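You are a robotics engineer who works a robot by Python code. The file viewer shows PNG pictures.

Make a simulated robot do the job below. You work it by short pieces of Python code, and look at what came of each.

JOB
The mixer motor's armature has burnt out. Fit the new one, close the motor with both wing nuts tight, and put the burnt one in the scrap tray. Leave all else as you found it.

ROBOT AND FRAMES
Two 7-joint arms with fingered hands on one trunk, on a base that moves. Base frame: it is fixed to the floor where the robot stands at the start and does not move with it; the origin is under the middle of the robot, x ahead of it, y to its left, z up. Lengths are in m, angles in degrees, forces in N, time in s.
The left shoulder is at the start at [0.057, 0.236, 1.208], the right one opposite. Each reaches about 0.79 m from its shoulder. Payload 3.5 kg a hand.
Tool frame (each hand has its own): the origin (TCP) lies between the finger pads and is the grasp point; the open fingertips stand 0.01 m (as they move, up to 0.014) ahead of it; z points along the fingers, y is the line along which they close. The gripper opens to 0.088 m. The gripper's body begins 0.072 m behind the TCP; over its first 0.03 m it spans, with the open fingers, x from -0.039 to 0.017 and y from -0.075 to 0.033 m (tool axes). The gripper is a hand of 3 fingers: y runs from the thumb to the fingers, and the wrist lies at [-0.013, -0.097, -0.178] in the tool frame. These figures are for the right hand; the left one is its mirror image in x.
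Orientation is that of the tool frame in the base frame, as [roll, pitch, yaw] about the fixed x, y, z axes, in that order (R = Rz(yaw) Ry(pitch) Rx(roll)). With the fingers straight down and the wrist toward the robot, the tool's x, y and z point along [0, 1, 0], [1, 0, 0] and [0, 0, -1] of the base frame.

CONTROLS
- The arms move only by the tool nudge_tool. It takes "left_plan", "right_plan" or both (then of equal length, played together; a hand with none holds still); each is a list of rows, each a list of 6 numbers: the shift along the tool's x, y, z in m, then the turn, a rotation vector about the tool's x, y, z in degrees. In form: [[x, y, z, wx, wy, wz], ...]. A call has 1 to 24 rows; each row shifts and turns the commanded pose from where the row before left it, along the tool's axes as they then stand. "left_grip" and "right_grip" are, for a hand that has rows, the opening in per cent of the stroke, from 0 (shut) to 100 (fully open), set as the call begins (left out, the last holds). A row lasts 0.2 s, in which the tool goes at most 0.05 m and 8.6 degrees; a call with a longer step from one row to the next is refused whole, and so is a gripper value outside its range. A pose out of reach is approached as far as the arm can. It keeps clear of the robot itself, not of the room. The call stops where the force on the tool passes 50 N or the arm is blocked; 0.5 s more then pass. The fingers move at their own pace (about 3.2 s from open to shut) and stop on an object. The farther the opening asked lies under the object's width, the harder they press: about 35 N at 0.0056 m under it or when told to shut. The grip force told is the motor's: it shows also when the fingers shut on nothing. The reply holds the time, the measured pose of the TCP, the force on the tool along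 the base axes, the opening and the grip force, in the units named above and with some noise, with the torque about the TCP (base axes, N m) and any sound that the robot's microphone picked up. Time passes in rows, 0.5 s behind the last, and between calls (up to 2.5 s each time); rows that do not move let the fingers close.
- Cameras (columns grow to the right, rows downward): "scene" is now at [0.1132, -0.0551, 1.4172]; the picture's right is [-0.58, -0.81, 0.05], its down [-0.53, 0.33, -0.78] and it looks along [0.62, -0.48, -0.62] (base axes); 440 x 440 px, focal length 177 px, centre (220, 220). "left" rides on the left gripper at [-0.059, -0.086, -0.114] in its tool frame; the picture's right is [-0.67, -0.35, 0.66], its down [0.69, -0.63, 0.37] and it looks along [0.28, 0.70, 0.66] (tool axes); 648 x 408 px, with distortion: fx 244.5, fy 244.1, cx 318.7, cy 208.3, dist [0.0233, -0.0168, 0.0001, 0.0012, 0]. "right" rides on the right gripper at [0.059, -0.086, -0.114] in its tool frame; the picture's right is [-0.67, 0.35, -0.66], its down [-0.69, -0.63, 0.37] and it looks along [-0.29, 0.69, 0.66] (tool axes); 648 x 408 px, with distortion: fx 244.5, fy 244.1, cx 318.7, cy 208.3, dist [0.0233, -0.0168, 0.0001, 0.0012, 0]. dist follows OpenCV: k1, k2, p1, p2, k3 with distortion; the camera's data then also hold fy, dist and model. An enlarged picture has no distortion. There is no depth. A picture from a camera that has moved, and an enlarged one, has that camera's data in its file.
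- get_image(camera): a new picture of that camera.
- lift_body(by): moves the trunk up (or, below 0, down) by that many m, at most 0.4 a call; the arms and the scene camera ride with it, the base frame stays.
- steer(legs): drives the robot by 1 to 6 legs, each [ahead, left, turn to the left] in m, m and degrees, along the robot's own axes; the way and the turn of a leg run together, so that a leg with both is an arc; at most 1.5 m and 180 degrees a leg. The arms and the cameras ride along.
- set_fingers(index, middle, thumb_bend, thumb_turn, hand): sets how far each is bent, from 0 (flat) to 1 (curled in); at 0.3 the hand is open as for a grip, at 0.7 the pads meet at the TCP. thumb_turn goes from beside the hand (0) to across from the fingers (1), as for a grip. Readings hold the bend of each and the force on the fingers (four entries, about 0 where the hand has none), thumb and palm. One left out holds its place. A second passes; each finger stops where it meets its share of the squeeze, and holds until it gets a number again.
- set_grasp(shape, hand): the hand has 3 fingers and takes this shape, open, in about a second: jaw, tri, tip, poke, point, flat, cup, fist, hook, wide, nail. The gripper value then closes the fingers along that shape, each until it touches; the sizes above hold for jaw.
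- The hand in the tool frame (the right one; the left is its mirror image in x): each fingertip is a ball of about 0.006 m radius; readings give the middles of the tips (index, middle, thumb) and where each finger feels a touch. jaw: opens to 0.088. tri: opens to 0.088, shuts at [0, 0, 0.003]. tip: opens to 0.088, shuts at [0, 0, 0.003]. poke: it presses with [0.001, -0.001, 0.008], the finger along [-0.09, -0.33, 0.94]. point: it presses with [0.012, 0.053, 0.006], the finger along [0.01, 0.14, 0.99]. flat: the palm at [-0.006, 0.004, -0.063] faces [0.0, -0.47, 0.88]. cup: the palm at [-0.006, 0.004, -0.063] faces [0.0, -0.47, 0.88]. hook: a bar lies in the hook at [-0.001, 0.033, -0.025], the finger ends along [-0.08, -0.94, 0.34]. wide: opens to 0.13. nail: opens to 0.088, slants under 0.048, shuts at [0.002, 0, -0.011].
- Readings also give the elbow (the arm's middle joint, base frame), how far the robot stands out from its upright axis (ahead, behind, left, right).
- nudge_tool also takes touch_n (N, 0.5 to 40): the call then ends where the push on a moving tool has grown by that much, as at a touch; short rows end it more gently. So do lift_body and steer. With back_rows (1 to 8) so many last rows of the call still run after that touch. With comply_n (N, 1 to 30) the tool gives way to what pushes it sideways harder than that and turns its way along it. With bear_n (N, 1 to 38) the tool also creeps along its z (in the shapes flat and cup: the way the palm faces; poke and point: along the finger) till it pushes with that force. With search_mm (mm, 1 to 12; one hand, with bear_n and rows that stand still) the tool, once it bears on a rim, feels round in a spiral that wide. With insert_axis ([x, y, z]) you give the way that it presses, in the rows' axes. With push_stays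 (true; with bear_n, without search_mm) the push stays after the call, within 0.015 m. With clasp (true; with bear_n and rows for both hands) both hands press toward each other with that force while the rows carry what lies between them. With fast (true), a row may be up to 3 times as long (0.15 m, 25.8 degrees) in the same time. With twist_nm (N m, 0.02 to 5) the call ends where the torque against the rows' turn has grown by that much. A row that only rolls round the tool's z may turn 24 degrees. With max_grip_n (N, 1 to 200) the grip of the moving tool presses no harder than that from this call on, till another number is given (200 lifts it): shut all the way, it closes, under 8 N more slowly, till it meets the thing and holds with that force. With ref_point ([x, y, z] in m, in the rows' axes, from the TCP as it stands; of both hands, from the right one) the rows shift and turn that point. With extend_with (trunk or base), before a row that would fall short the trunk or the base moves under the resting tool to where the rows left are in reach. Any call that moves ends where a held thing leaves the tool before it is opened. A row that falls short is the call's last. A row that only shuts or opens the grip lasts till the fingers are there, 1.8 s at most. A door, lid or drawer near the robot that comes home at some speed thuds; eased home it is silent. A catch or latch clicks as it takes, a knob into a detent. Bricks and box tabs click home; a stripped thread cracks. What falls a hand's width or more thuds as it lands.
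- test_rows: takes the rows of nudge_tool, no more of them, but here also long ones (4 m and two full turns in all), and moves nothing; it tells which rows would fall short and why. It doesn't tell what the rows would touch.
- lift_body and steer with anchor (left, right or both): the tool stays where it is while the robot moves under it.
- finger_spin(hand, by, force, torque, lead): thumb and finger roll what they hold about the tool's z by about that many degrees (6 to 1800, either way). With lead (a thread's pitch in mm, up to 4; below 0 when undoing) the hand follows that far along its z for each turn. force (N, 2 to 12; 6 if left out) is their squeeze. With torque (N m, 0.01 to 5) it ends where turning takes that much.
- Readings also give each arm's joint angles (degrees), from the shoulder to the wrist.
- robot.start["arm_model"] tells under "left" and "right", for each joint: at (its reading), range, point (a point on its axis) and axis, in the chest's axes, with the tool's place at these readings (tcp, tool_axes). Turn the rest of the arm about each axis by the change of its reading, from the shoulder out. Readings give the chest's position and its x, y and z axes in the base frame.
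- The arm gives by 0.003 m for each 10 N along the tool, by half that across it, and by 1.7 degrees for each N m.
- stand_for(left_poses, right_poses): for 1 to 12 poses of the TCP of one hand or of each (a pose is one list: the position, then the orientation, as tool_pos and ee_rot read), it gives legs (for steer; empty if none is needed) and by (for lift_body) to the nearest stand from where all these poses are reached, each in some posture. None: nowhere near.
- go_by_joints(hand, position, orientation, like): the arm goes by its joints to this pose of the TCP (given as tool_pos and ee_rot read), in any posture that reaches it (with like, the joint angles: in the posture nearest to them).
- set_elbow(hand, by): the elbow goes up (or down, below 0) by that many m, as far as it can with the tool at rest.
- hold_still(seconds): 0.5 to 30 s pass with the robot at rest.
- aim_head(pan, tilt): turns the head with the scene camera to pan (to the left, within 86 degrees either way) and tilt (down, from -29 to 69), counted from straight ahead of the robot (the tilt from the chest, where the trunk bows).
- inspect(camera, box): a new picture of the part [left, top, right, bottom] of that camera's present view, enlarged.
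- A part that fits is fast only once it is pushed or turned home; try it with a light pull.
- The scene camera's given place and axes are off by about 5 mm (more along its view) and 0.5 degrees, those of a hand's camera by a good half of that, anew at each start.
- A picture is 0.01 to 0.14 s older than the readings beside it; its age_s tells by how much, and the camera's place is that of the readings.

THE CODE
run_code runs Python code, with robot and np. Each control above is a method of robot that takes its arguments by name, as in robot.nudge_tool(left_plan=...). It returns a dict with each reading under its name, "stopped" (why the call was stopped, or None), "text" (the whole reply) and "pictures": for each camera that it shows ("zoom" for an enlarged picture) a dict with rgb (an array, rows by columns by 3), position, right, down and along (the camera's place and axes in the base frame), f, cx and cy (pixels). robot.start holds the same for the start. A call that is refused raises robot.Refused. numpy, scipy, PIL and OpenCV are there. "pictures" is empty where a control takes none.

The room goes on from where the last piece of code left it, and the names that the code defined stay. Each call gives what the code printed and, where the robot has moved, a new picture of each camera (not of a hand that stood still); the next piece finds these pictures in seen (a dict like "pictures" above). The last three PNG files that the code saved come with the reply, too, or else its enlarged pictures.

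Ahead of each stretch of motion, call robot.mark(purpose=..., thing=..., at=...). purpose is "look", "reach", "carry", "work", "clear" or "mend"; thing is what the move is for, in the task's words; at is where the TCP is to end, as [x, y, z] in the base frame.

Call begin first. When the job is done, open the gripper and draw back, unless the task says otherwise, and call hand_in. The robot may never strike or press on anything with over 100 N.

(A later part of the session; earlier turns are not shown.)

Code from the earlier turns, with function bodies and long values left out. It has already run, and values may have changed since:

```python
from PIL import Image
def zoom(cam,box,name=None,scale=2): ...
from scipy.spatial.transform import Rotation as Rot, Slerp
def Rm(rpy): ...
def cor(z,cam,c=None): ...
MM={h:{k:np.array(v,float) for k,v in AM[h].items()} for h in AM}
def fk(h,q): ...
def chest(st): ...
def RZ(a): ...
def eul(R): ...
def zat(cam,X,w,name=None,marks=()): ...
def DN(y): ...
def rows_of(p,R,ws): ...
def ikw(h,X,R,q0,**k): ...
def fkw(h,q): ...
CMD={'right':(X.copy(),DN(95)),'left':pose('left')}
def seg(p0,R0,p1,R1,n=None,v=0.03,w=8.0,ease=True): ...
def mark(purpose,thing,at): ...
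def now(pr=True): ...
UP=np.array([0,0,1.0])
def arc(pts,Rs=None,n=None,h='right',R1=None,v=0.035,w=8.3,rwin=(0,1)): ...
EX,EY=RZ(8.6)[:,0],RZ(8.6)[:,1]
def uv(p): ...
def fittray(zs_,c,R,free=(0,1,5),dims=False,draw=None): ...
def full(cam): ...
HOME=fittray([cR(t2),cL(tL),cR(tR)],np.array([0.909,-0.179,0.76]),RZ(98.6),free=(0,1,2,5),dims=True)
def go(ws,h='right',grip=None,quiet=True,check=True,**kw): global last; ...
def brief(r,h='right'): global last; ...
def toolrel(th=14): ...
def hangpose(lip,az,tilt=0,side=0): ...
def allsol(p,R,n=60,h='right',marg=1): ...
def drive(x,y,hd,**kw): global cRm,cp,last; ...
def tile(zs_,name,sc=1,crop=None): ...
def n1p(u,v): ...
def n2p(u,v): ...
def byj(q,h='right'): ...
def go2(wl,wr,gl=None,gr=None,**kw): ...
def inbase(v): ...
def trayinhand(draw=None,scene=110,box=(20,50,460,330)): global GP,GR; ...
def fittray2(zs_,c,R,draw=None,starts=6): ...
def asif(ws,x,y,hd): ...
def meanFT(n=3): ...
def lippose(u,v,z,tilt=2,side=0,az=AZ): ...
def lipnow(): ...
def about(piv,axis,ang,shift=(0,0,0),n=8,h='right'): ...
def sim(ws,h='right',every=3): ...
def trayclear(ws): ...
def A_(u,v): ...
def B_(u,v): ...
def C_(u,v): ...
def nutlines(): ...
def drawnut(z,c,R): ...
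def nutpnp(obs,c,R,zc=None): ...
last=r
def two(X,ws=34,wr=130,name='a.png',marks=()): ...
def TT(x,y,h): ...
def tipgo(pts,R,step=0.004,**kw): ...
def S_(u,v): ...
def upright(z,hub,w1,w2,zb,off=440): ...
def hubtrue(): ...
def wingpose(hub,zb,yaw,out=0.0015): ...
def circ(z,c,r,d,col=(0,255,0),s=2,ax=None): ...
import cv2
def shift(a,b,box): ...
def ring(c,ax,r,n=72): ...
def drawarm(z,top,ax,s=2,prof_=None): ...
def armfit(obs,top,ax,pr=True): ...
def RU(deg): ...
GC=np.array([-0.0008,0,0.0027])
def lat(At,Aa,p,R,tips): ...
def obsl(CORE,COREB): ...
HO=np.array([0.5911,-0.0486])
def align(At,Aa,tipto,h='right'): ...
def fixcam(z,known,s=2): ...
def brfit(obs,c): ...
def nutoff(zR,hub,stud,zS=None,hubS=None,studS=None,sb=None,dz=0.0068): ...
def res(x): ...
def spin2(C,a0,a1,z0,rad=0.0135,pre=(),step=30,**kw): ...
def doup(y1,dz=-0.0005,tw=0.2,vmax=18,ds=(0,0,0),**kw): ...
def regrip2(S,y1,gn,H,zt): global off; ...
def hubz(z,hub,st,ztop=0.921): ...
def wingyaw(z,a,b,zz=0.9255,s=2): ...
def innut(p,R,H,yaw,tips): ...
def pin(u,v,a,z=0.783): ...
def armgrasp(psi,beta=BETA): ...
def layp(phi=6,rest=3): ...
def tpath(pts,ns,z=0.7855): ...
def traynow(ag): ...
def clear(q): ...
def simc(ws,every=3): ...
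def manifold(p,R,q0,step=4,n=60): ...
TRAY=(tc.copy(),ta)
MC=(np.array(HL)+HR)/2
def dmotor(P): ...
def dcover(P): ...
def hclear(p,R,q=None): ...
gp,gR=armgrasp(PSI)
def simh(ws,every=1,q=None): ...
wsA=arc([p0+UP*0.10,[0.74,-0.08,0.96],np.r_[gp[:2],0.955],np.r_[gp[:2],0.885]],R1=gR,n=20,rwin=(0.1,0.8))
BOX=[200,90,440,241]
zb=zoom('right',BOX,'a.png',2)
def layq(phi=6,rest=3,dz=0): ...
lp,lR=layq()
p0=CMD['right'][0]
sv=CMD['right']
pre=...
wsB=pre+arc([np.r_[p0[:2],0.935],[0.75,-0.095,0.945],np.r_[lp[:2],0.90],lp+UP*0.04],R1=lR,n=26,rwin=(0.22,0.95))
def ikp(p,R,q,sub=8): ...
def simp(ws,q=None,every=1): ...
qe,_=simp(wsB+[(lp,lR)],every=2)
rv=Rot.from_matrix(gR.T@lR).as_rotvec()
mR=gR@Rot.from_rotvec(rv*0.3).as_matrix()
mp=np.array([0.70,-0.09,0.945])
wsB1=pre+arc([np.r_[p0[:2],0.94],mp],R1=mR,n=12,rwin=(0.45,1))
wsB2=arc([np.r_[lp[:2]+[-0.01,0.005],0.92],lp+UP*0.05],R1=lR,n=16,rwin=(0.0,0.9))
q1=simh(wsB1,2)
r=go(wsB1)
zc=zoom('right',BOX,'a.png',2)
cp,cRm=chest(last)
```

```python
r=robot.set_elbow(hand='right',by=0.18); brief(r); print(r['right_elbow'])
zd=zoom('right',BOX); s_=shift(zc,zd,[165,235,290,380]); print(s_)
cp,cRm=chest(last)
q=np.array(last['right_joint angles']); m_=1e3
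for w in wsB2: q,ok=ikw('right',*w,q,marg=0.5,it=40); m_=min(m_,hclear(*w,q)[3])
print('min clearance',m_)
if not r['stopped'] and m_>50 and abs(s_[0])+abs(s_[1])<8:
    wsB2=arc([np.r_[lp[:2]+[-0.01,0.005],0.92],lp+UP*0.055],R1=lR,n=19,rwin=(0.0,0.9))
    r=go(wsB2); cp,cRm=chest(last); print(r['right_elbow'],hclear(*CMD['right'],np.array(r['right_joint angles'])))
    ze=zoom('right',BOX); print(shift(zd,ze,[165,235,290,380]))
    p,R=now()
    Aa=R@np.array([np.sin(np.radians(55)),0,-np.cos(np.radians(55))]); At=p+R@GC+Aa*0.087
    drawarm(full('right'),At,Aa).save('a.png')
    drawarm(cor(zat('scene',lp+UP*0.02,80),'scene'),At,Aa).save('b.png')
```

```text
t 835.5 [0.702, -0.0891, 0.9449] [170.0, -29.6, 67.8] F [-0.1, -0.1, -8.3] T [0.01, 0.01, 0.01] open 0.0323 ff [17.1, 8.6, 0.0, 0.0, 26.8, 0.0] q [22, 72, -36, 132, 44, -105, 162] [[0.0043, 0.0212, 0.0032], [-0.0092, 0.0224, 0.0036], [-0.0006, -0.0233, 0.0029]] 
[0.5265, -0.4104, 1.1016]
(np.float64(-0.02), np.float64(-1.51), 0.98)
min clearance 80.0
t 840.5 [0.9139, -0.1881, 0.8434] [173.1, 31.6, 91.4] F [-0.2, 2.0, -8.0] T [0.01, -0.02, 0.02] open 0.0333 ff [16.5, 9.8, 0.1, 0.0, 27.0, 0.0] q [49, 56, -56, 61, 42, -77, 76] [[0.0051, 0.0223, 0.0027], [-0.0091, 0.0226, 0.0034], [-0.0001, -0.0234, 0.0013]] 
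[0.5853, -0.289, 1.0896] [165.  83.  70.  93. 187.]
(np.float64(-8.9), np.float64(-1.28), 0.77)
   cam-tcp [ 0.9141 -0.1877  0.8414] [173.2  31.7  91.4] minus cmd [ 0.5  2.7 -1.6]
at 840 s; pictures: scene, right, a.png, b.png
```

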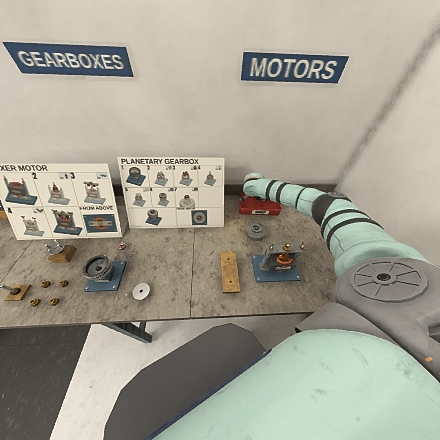

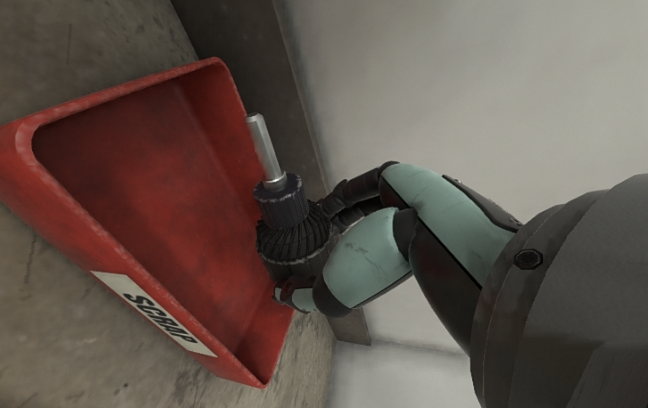

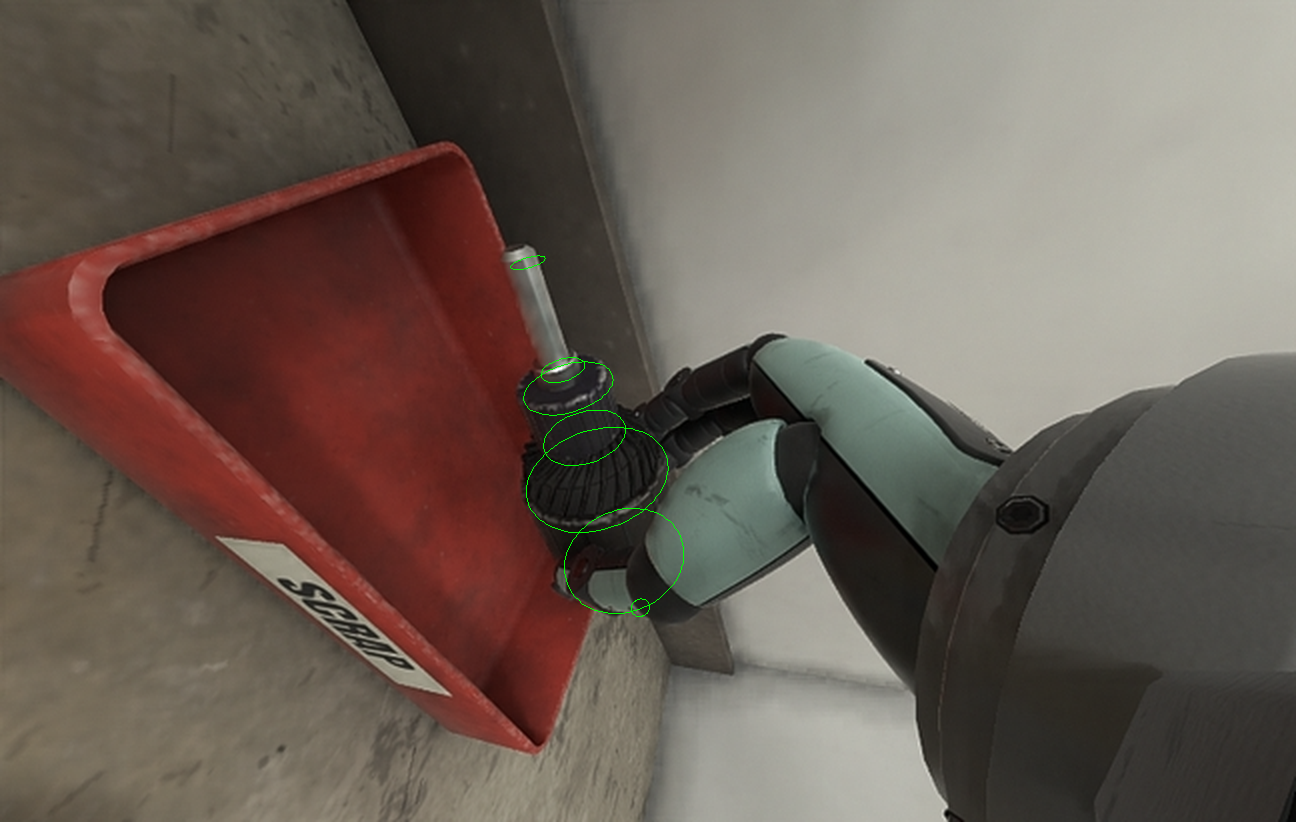

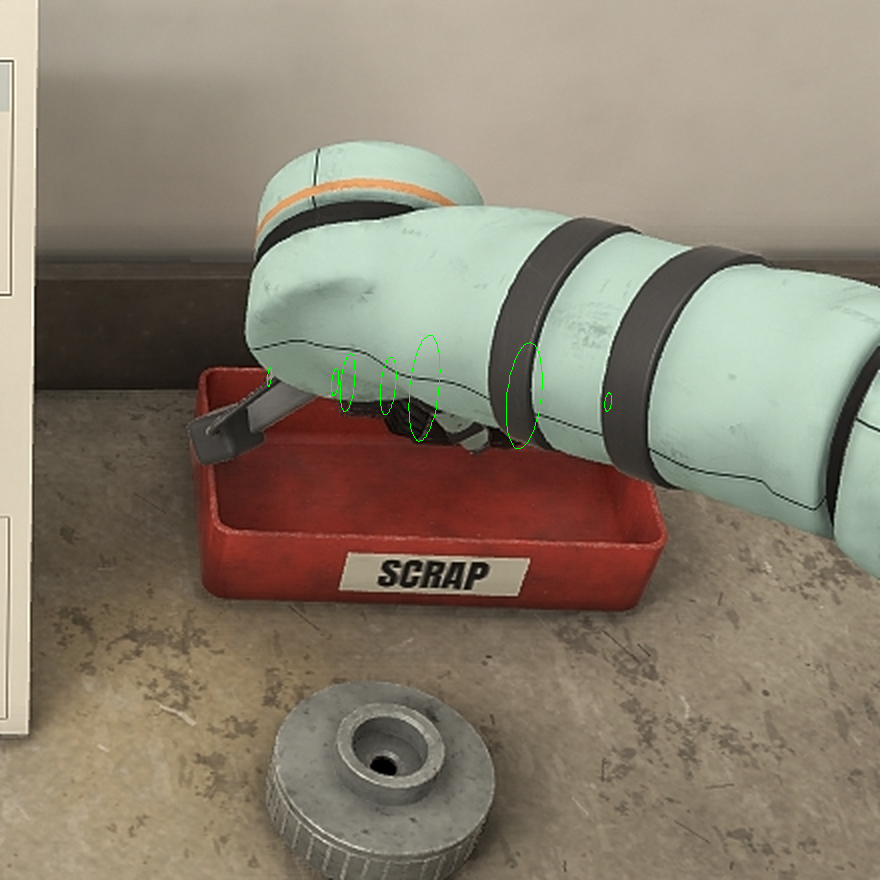

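```python
zr=full('right'); zs=cor(zat('scene',lp+UP*0.0,95),'scene')
c,Rr,_=fittray([zr],TRAY[0],RZ(TRAY[1]+8.6-90),draw='a.png')
At=p+R@(GC+[0.001,0,0.001])+Aa*0.088
for nm,X in (('top',At),('bottom',At-Aa*0.153),('tcp',p)): print(nm,(Rr.T@(X-c)*1000).round(1))
print(Aa)
```

```text
tray [ 0.9133 -0.1779  0.7596] [  0.   0. -85.]  med px 0.46 181
top [-76.2  -0.1  83.4]
bottom [76.5  0.7 75. ]
tcp [ 9.8  0.  81.8]
[-0.0919  0.9943  0.0548]
at 840 s; pictures: a.png
```

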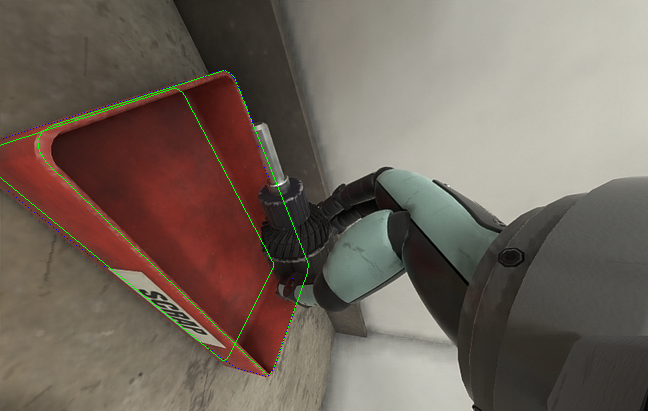

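```python
p0=CMD['right'][0]
dz=np.cumsum([0.005]*9+[0.002,0.002]+[0.0012]*9)
r=go([(p0-UP*d,lR) for d in dz],touch_n=5)
p,R=now(); cp,cRm=chest(last); print(r['right_elbow'],hclear(p,R,np.array(r['right_joint angles'])))
zoom('right',[100,40,500,292+40],'a.png',2)
```

```text
t 845.0 [0.9137, -0.1897, 0.7895] [173.1, 31.7, 91.4] F [-0.4, 1.3, -6.3] T [-0.02, 0.0, 0.04] open 0.0333 ff [16.7, 9.8, 0.0, 0.0, 26.7, 0.0] q [48, 48, -58, 48, 35, -68, 75] [[0.005, 0.0217, 0.0026], [-0.0101, 0.0224, 0.0041], [-0.0015, -0.0228, 0.0022]] ["stopped in row 20 (right hand): the force on the tool changed by as much as was asked; the commanded pose now lies on the row's line, as far along as the tool got"]
   cam-tcp [ 0.915  -0.1883  0.7877] [173.1  31.7  91.2] minus cmd [ 1.3  1.4 -1.8]
[0.581, -0.2617, 1.0628] [158.  45.  15.  59. 133.]
at 845 s; pictures: scene, right, a.png
```

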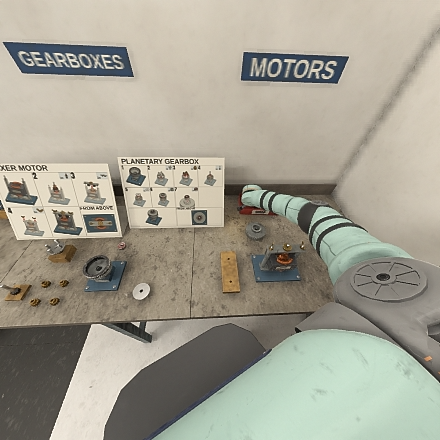

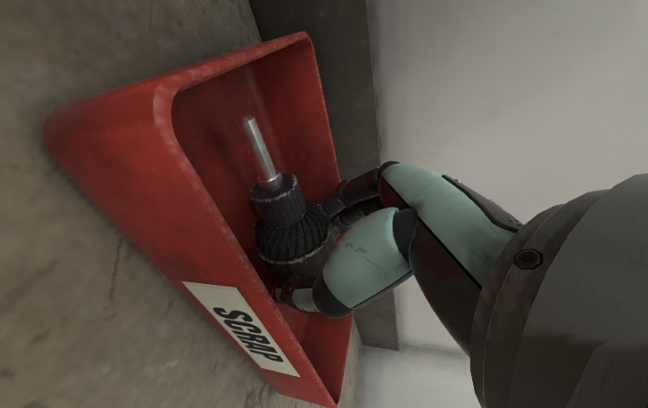

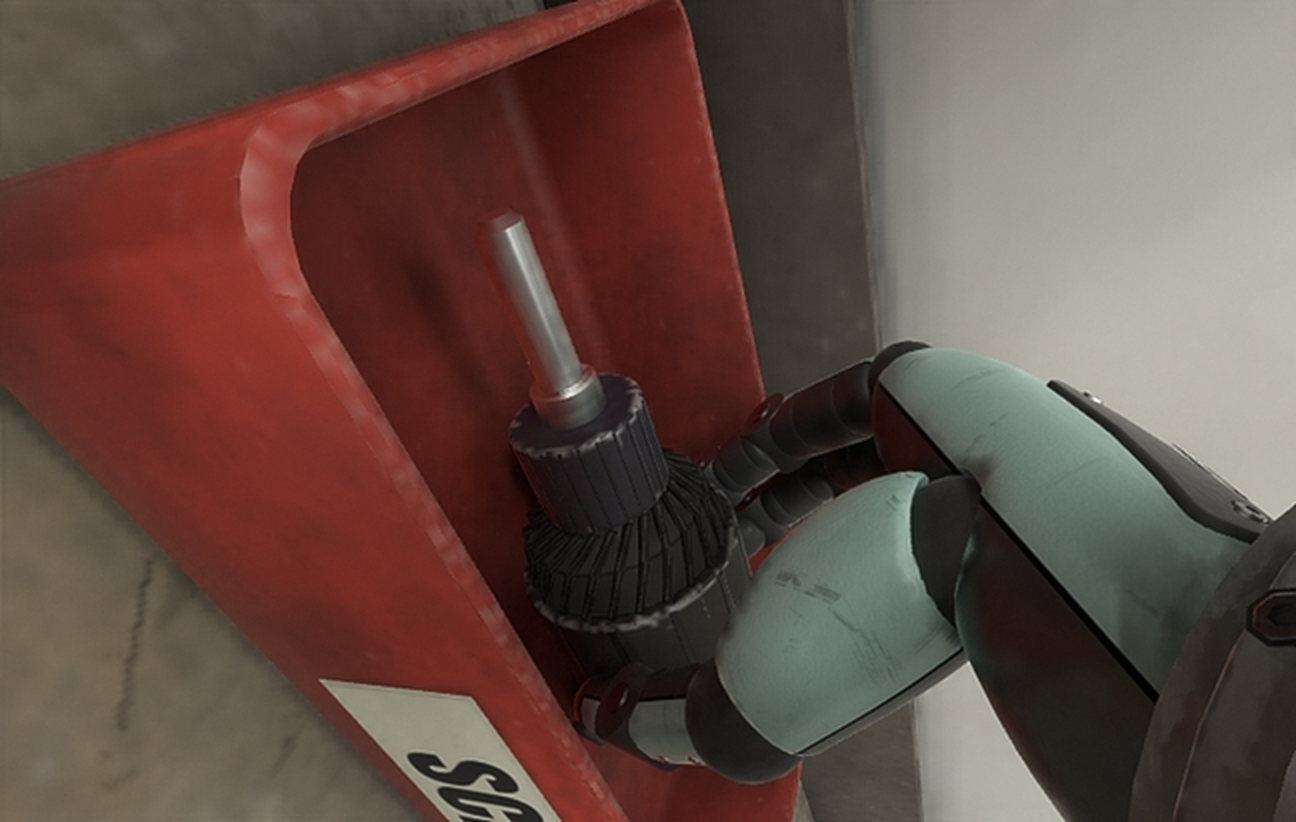

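```python
p1=CMD['right'][0]-UP*0.0012
mark('clear','burnt armature',p1)
r=go([(p1,lR)]*5,grip=63)
zoom('right',[100,40,500,332],'a.png',2)
cp,cRm=chest(last)
endp=np.array([0.60,-0.42,1.06]); endR=RZ(25-8.6)@Rot.from_rotvec(-EY*np.radians(20)).as_matrix()@DN(98.6)
wsC=arc([p1+UP*0.10,[0.80,-0.29,1.02],endp],R1=endR,v=0.04,rwin=(0.15,1))
simh(wsC); print(robot.test_rows(right_plan=rows_of(*CMD['right'],wsC))['text'])
```

```text
t 847.0 [0.9144, -0.1899, 0.7859] [173.0, 31.9, 91.0] F [0.37, -0.05, 0.05] T [0.03, -0.02, -0.01] open 0.0571 ff [0.0, 0.1, 0.0, 0.0, 0.0, 0.0] q [49, 48, -58, 47, 34, -67, 75]  
   0 True [ 0.914 -0.19   0.804] [ 49.  50. -57.  50.  36. -69.  74.] [ 0.58 -0.26  1.07] [158.  54.  31.  67. 146.] shaft 172
   1 True [ 0.914 -0.19   0.825] [ 49.  52. -55.  55.  38. -73.  74.] [ 0.58 -0.27  1.08] [161.  69.  52.  79. 167.] shaft 176
   2 True [ 0.914 -0.19   0.85 ] [ 49.  55. -54.  60.  41. -77.  74.] [ 0.58 -0.29  1.09] [168.  88.  77.  94. 192.] shaft 184
   3 True [ 0.91  -0.193  0.878] [ 48.  60. -52.  67.  44. -81.  74.] [ 0.58 -0.31  1.1 ] [174. 101. 105. 111. 221.] shaft 194
   4 True [ 0.898 -0.204  0.906] [ 45.  67. -49.  77.  48. -82.  75.] [ 0.58 -0.34  1.12] [173. 115. 132. 128. 250.] shaft 187
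   5 True [ 0.879 -0.22   0.929] [ 40.  75. -46.  88.  51. -80.  77.] [ 0.56 -0.38  1.15] [158. 129. 154. 145. 274.] shaft 183
   6 True [ 0.858 -0.238  0.952] [ 36.  84. -44.  97.  54. -76.  78.] [ 0.54 -0.41  1.18] [145. 149. 177. 163. 299.] shaft 187
   7 True [ 0.837 -0.257  0.977] [ 30.  94. -41. 104.  55. -69.  79.] [ 0.52 -0.43  1.22] [140. 173. 201. 179. 324.] shaft 200
   8 True [ 0.816 -0.276  1.001] [ 23. 106. -40. 110.  55. -57.  82.] [ 0.5  -0.45  1.27] [144. 200. 224. 191. 349.] shaft 221
   9 True [ 0.789 -0.296  1.019] [ 18. 119. -43. 116.  48. -41.  90.] [ 0.47 -0.44  1.33] [140. 224. 241. 202. 366.] shaft 244
   10 True [ 0.759 -0.316  1.028] [ 23. 129. -55. 122.  30. -29. 104.] [ 0.44 -0.44  1.37] [126. 243. 249. 208. 373.] shaft 264
   11 True [ 0.73  -0.336  1.034] [ 36. 134. -72. 126.  12. -22. 114.] [ 0.4  -0.45  1.38] [118. 259. 254. 217. 378.] shaft 287
   12 True [ 0.701 -0.354  1.04 ] [ 50. 140. -88. 128.  -2. -15. 118.] [ 0.36 -0.46  1.38] [120. 271. 259. 227. 381.] shaft 313
   13 True [ 0.675 -0.371  1.045] [  62.  146. -100.  129.  -11.   -7.  116.] [ 0.32 -0.48  1.36] [130. 286. 263. 241. 384.] shaft 338
   14 False [ 0.651 -0.387  1.05 ] [  55.  146. -100.  130.  -63.  -12.  172.] [ 0.32 -0.47  1.38] [141. 301. 267. 240. 375.] shaft 354
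   15 False [ 0.631 -0.4    1.054] [ 46. 146. -99. 133. -58. -21. 172.] [ 0.33 -0.45  1.4 ] [151. 315. 270. 233. 366.] shaft 362
   16 False [ 0.613 -0.411  1.057] [  45.  146. -102.  135.  -58.  -26.  172.] [ 0.33 -0.45  1.4 ] [160. 328. 273. 228. 356.] shaft 370
   17 False [ 0.6  -0.42  1.06] [  43.  146. -104.  136.  -58.  -30.  172.] [ 0.33 -0.45  1.4 ] [169. 339. 275. 226. 349.] shaft 377
every row is in reach
right fingertips at the last pose, as now bent (base frame): [[0.627, -0.4, 1.066], [0.633, -0.414, 1.067], [0.57, -0.432, 1.043]]
at 847 s; pictures: scene, right, a.png
```

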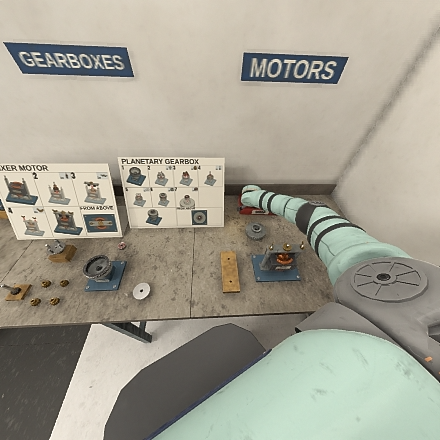

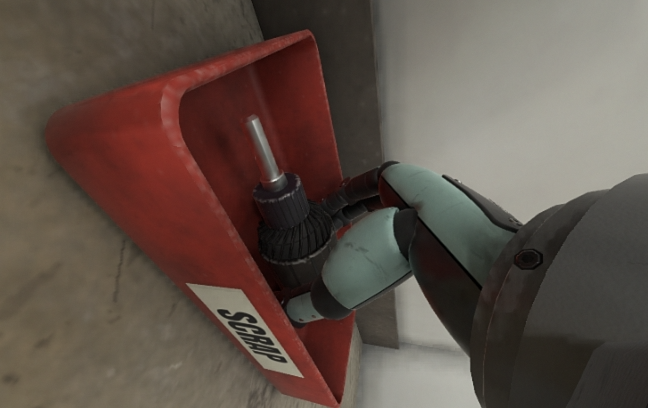

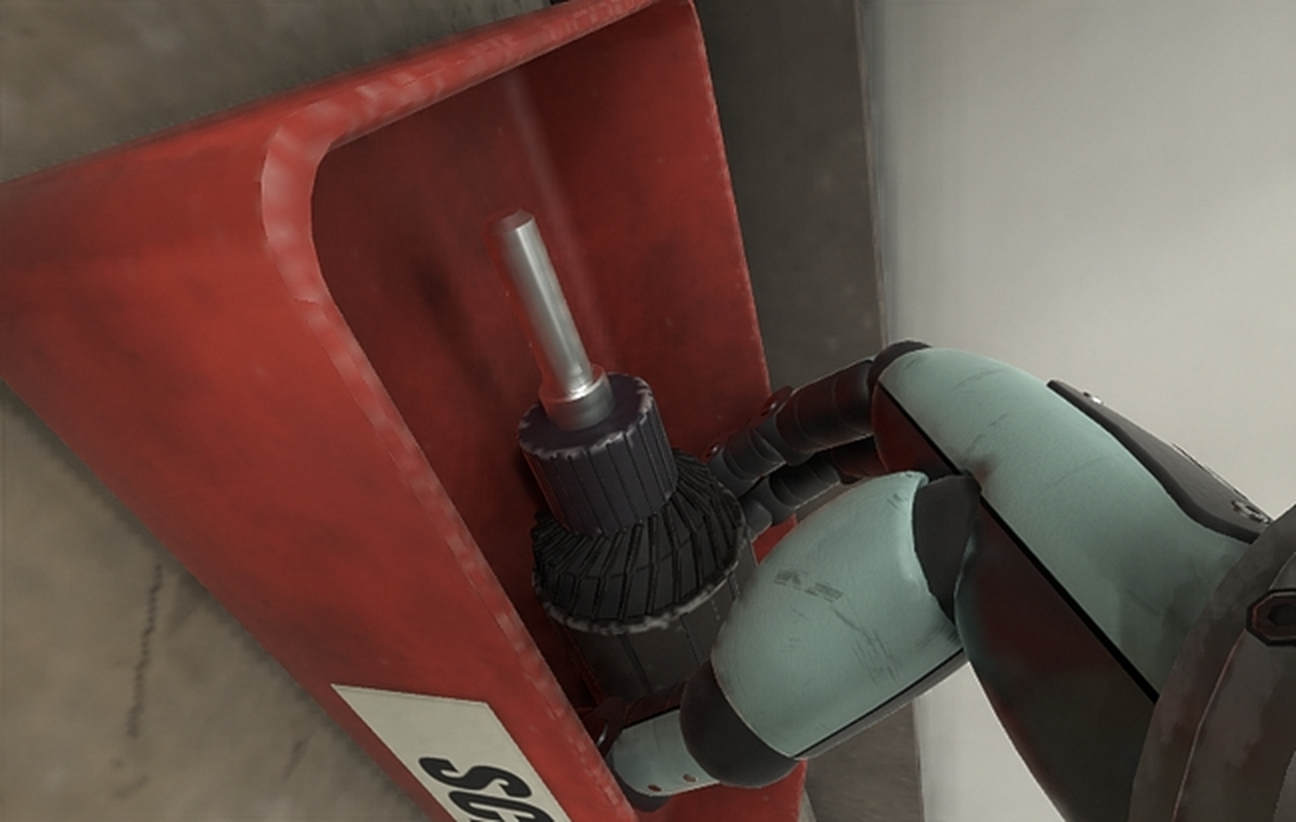

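```python
for endp,a,ph in (([0.74,-0.42,1.0],0,40),([0.72,-0.40,1.0],10,45),([0.76,-0.40,1.0],-5,35)):
    endp=np.array(endp); endR=RZ(a)@Rot.from_rotvec(-EY*np.radians(ph)).as_matrix()@DN(98.6)
    wsC=arc([p1+UP*0.11,endp],R1=endR,v=0.035,rwin=(0.15,1))
    print(len(wsC),uv(endp)); simh(wsC,3)
```

```text
15 [ 0.6689 -0.5259  1.    ]
   2 True [ 0.914 -0.19   0.848] [ 49.  55. -54.  60.  41. -77.  74.] [ 0.58 -0.29  1.09] [167.  87.  75.  93. 190.] shaft 183
   5 True [ 0.885 -0.228  0.915] [ 36.  76. -47.  89.  40. -74.  85.] [ 0.55 -0.39  1.14] [142. 119. 135. 123. 248.] shaft 180
   8 True [ 0.826 -0.306  0.95 ] [  9. 101. -39. 108.  18. -55. 116.] [ 0.49 -0.46  1.24] [ 84. 164. 161. 102. 263.] shaft 206
   11 True [ 0.774 -0.375  0.98 ] [ 16. 119. -70. 116. -23. -56. 172.] [ 0.46 -0.45  1.32] [ 71. 227. 184. 129. 268.] shaft 272
   14 True [ 0.74 -0.42  1.  ] [  98.  138. -142.  112.  -59.  -36.  171.] [ 0.35 -0.51  1.27] [103. 274. 200. 168. 269.] shaft 325
15 [ 0.6521 -0.5032  1.    ]
   2 True [ 0.914 -0.19   0.848] [ 49.  55. -54.  60.  41. -77.  74.] [ 0.58 -0.29  1.09] [167.  87.  75.  93. 189.] shaft 183
   5 True [ 0.881 -0.225  0.915] [ 35.  77. -47.  91.  38. -71.  85.] [ 0.55 -0.39  1.14] [136. 117. 134. 121. 246.] shaft 175
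   8 True [ 0.816 -0.295  0.949] [  4. 102. -37. 110.   7. -50. 122.] [ 0.49 -0.46  1.25] [ 68. 157. 159.  93. 257.] shaft 201
   11 True [ 0.758 -0.359  0.98 ] [  74.  121. -127.  116.  -44.  -52.  172.] [ 0.43 -0.48  1.3 ] [ 63. 217. 181. 125. 257.] shaft 273
   14 False [ 0.72 -0.4   1.  ] [ 119.  146. -146.  113.  -91.  -17.  172.] [ 0.33 -0.51  1.21] [ 96. 262. 197. 153. 276.] shaft 329
14 [ 0.6916 -0.5091  1.    ]
   2 True [ 0.914 -0.19   0.85 ] [ 48.  56. -54.  61.  41. -77.  74.] [ 0.58 -0.29  1.09] [166.  88.  76.  93. 191.] shaft 183
   5 True [ 0.884 -0.231  0.918] [ 36.  76. -46.  89.  41. -75.  86.] [ 0.55 -0.39  1.14] [144. 121. 137. 126. 252.] shaft 183
   8 True [ 0.827 -0.308  0.956] [ 10. 102. -38. 109.  22. -55. 116.] [ 0.49 -0.46  1.24] [ 94. 168. 167. 111. 272.] shaft 210
   11 True [ 0.78  -0.373  0.987] [  2. 122. -55. 116. -15. -54. 171.] [ 0.47 -0.44  1.33] [ 84. 228. 192. 136. 282.] shaft 270
   13 True [ 0.76 -0.4   1.  ] [  61.  125. -112.  117.  -32.  -48.  171.] [ 0.42 -0.48  1.32] [ 99. 256. 203. 156. 285.] shaft 300
at 847 s; pictures: none, as the robot has not moved
```

```python
for qt in ([25,75,-25,95,45,-70,70],[28,78,-28,92,50,-75,65],[30,72,-22,92,45,-75,65],[35,70,-25,95,45,-85,70]):
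    endp,endR,pts=fkw('right',np.array(qt,float))
    wsC=arc([p1+UP*0.11,endp],R1=endR,v=0.035,rwin=(0.15,1))
    print(len(wsC),endp.round(3),uv(endp),np.round(eul(endR)),pts[3].round(2)); simh(wsC,4)
```

```text
7 [ 0.876 -0.209  0.957] [ 0.8348 -0.3381  0.9568] [164.  17.  99.] [ 0.53 -0.41  1.13]
   3 True [ 0.91  -0.192  0.894] [ 44.  67. -50.  76.  43. -71.  75.] [ 0.57 -0.34  1.12] [166. 110. 117. 121. 237.] shaft 189
   6 True [ 0.876 -0.209  0.957] [ 36.  83. -44.  96.  46. -64.  79.] [ 0.55 -0.41  1.17] [153. 146. 176. 160. 295.] shaft 188
8 [ 0.883 -0.247  0.966] [ 0.8359 -0.376   0.9663] [169.  25.  99.] [ 0.54 -0.41  1.15]
   3 True [ 0.912 -0.193  0.888] [ 47.  63. -51.  71.  44. -76.  73.] [ 0.58 -0.32  1.11] [172. 108. 113. 117. 230.] shaft 192
   7 True [ 0.883 -0.247  0.966] [ 38.  85. -45.  93.  52. -70.  72.] [ 0.55 -0.41  1.18] [163. 172. 190. 174. 308.] shaft 211
8 [ 0.899 -0.201  0.996] [ 0.8592 -0.3333  0.9958] [162.  20.  98.] [ 0.55 -0.39  1.12]
   3 True [ 0.913 -0.191  0.893] [ 45.  65. -51.  74.  42. -74.  76.] [ 0.58 -0.33  1.11] [167. 110. 116. 118. 232.] shaft 190
   7 True [ 0.899 -0.201  0.996] [ 41.  82. -44.  93.  48. -68.  75.] [ 0.56 -0.39  1.18] [188. 187. 213. 185. 326.] shaft 215
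9 [ 0.89  -0.173  1.013] [ 0.8542 -0.3045  1.0129] [161.  22.  96.] [ 0.56 -0.37  1.12]
   3 True [ 0.913 -0.189  0.886] [ 46.  62. -51.  72.  41. -77.  76.] [ 0.58 -0.32  1.11] [167. 106. 110. 112. 224.] shaft 190
   7 True [ 0.893 -0.176  0.998] [ 45.  77. -44.  93.  47. -80.  79.] [ 0.57 -0.37  1.16] [189. 183. 215. 179. 325.] shaft 200
   8 True [ 0.89  -0.173  1.013] [ 45.  79. -43.  96.  48. -80.  79.] [ 0.56 -0.38  1.17] [194. 195. 230. 189. 339.] shaft 205
at 847 s; pictures: none, as the robot has not moved
```

```python
endp=np.array([0.83,-0.35,0.99]); endR=Rm([165,28,85])
wsC=arc([p1+UP*0.11,endp],R1=endR,n=13,rwin=(0.2,1))
qe=simh(wsC,2)
t=robot.test_rows(right_plan=rows_of(*CMD['right'],wsC))['text']; print(t)
if t.startswith('every row') and fkw('right',qe)[2][3][2]<1.26:
    mark('clear','burnt armature',endp)
    r=go(wsC)
    zat('scene',lp,70,'a.png'); zat('scene',np.r_[MC,0.85],75,'b.png'); zoom('scene',[0,0,440,440],'c.png',2)
```

```text
1 True [ 0.914 -0.19   0.82 ] [ 49.  52. -56.  54.  38. -72.  74.] [ 0.58 -0.27  1.08] [160.  65.  47.  76. 162.] shaft 175
   3 True [ 0.913 -0.19   0.868] [ 49.  57. -52.  64.  42. -80.  75.] [ 0.58 -0.3   1.1 ] [173.  96.  95. 104. 209.] shaft 189
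   5 True [ 0.899 -0.218  0.914] [ 45.  67. -49.  78.  47. -86.  78.] [ 0.58 -0.34  1.12] [175. 124. 139. 130. 252.] shaft 194
   7 True [ 0.875 -0.265  0.941] [ 38.  79. -46.  90.  50. -86.  83.] [ 0.55 -0.39  1.16] [156. 152. 164. 147. 277.] shaft 199
   9 True [ 0.852 -0.307  0.965] [ 31.  90. -43.  99.  52. -81.  87.] [ 0.53 -0.43  1.2 ] [141. 184. 187. 161. 299.] shaft 216
   11 True [ 0.836 -0.339  0.984] [ 25.  99. -42. 104.  52. -75.  90.] [ 0.51 -0.45  1.24] [133. 204. 205. 167. 315.] shaft 235
   12 True [ 0.83 -0.35  0.99] [ 23. 102. -42. 105.  52. -73.  92.] [ 0.5  -0.45  1.25] [132. 212. 211. 169. 320.] shaft 242
every row is in reach
right fingertips at the last pose, as now bent (base frame): [[0.864, -0.346, 0.991], [0.862, -0.359, 0.998], [0.796, -0.353, 0.978]]
t 849.9 [0.8298, -0.35, 0.989] [165.1, 28.1, 85.0] F [-0.4, 0.3, 0.4] T [0.01, 0.01, 0.0] open 0.0571 ff [0.1, 0.1, 0.1, 0.0, 0.0, 0.0] q [23, 103, -42, 106, 52, -73, 92]
at 850 s; pictures: scene, right, a.png, b.png, c.png
```

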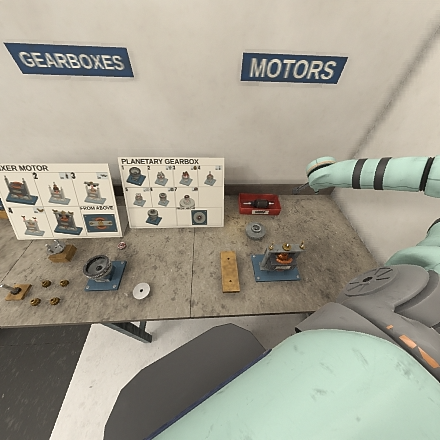

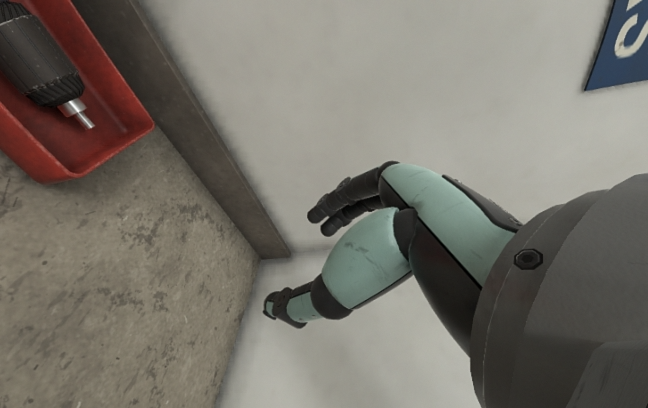

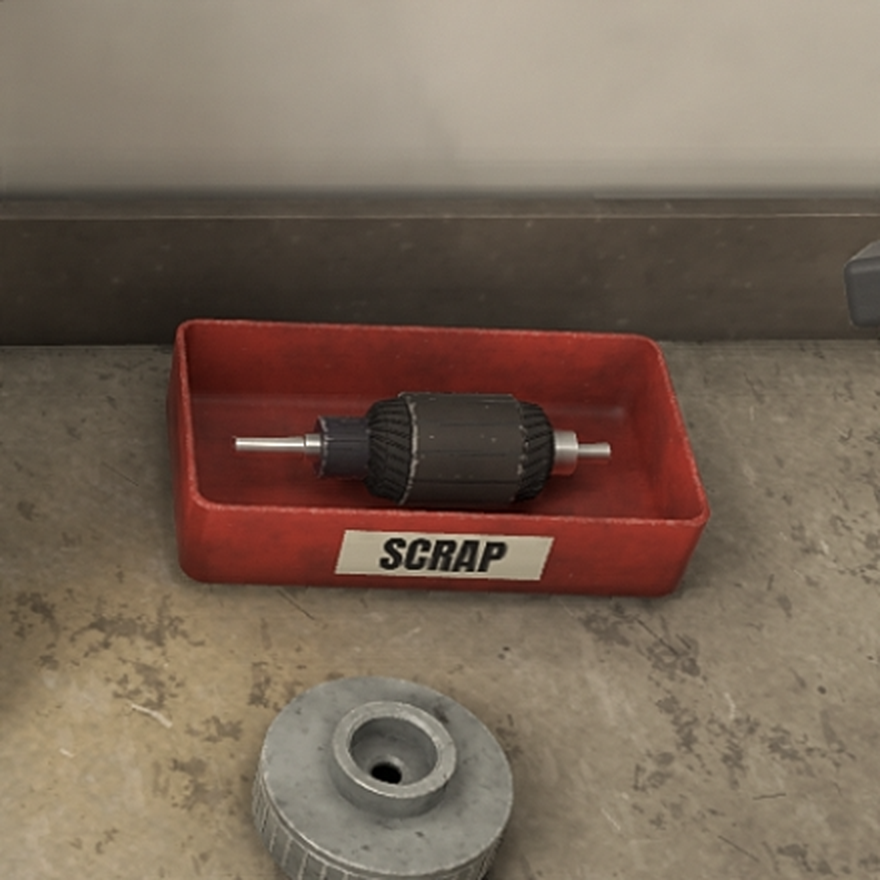

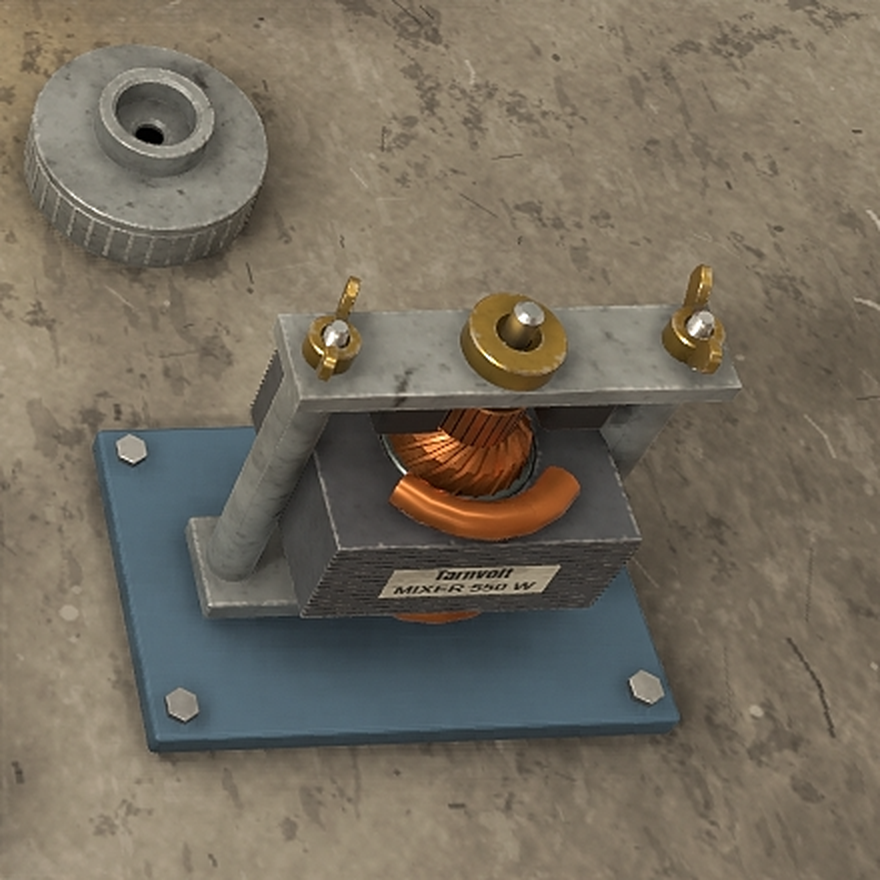

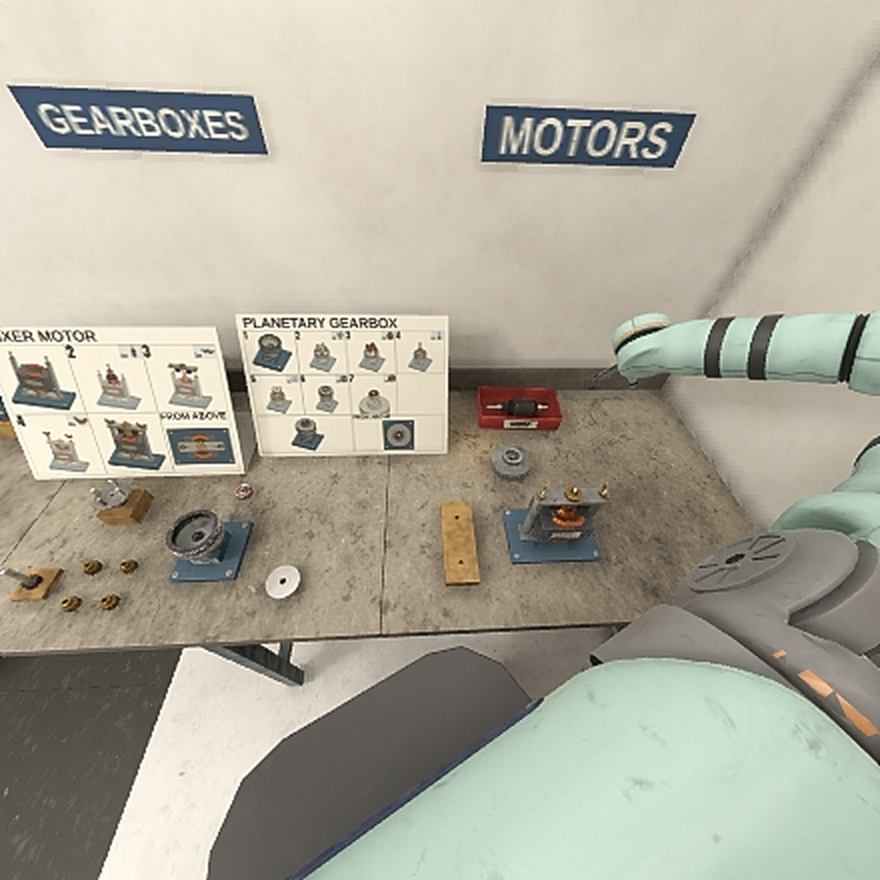

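```python
s0=cor(robot.start['pictures']['scene'],'scene'); s1=cor(robot.get_image(camera='scene')['pictures']['scene'],'scene')
def top(z):
    us=np.linspace(1.0,0.35,390); vs=np.linspace(0.75,-0.75,900); U,V=np.meshgrid(us,vs,indexing='ij')
    X=U[...,None]*EX+V[...,None]*EY+UP*0.765; d=X-np.array(z['position'])
    w=d@np.array(z['along']); x=z['cx']+z['f']*(d@np.array(z['right']))/w; y=z['cy']+z['f']*(d@np.array(z['down']))/w
    x[w<0.01]=-10
    return cv2.remap(z['rgb'],x.astype(np.float32),y.astype(np.float32),cv2.INTER_CUBIC)
Image.fromarray(np.vstack([top(s0),top(s1)])).resize((1350,1170),Image.LANCZOS).save('a.png')
c,Rr,_=fittray([cor(zat('scene',lp,95),'scene')],TRAY[0],RZ(TRAY[1]+8.6-90),draw='b.png')
print('tray off home mm',((c-HOME[0])[:2]*1000).round(1),'deg',round(eul(Rr)[2]-eul(HOME[1])[2]+180,1)%360)
```

```text
tray [ 0.913  -0.1812  0.7596] [  0.    0.  -85.1]  med px 0.42 183
tray off home mm [ 1.7 -3. ] deg 356.5
at 850 s; pictures: a.png, b.png
```

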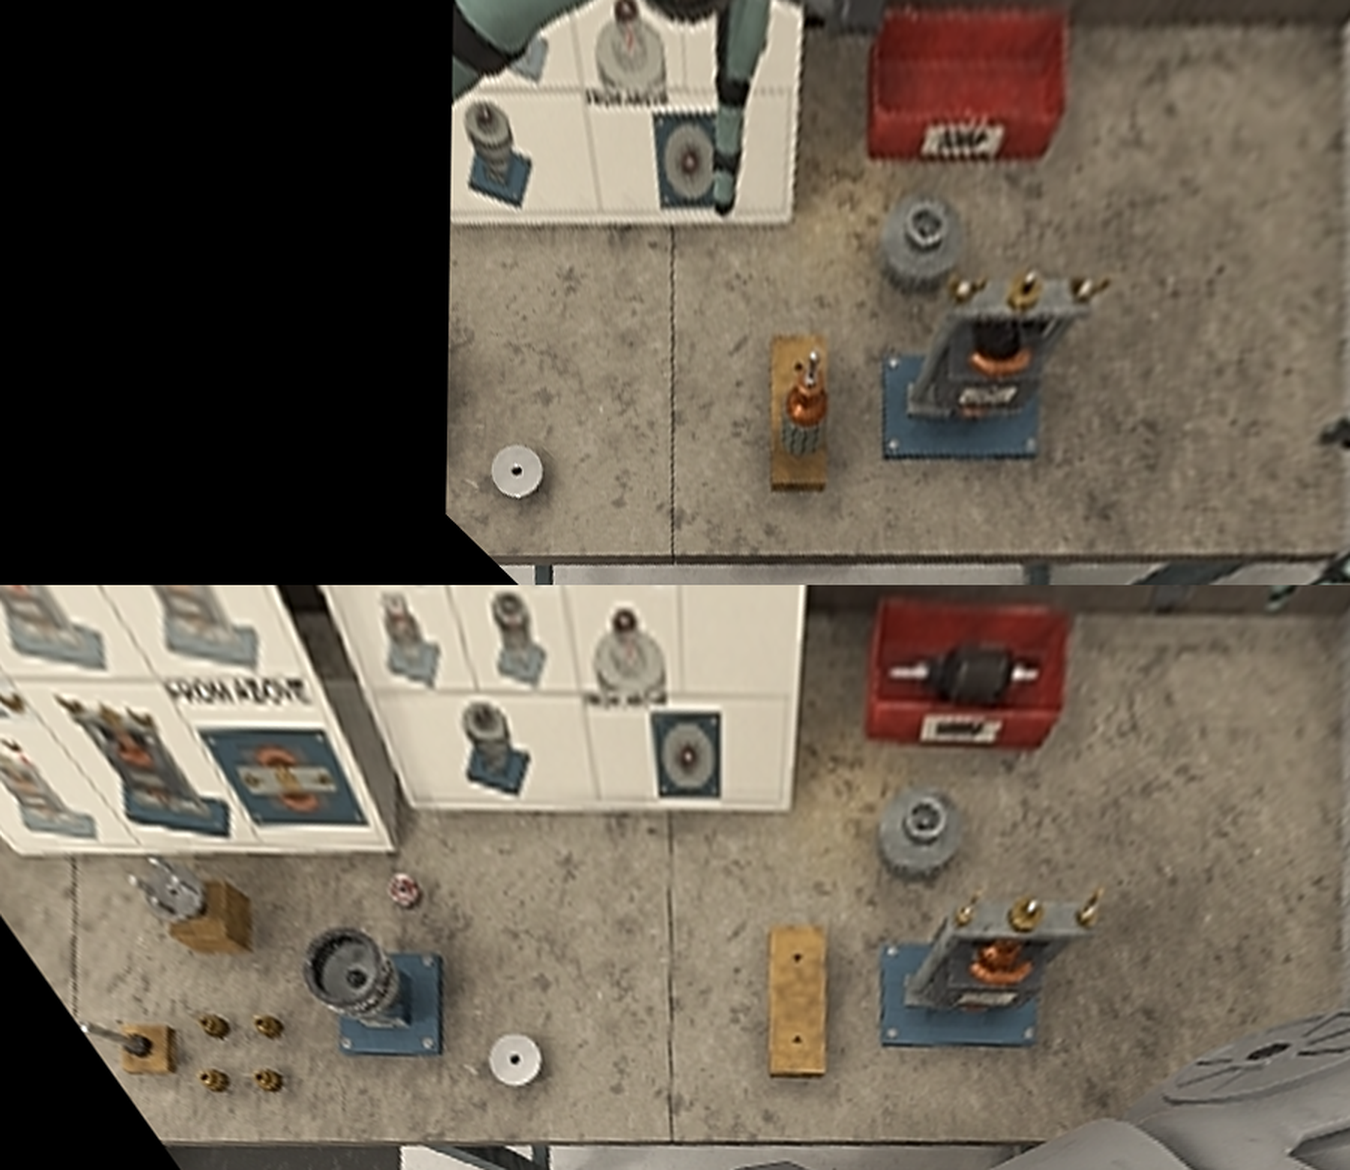

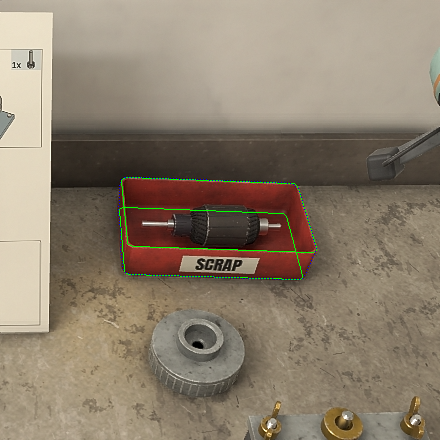

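Request:
hand_in()

```text
Handed in.
```

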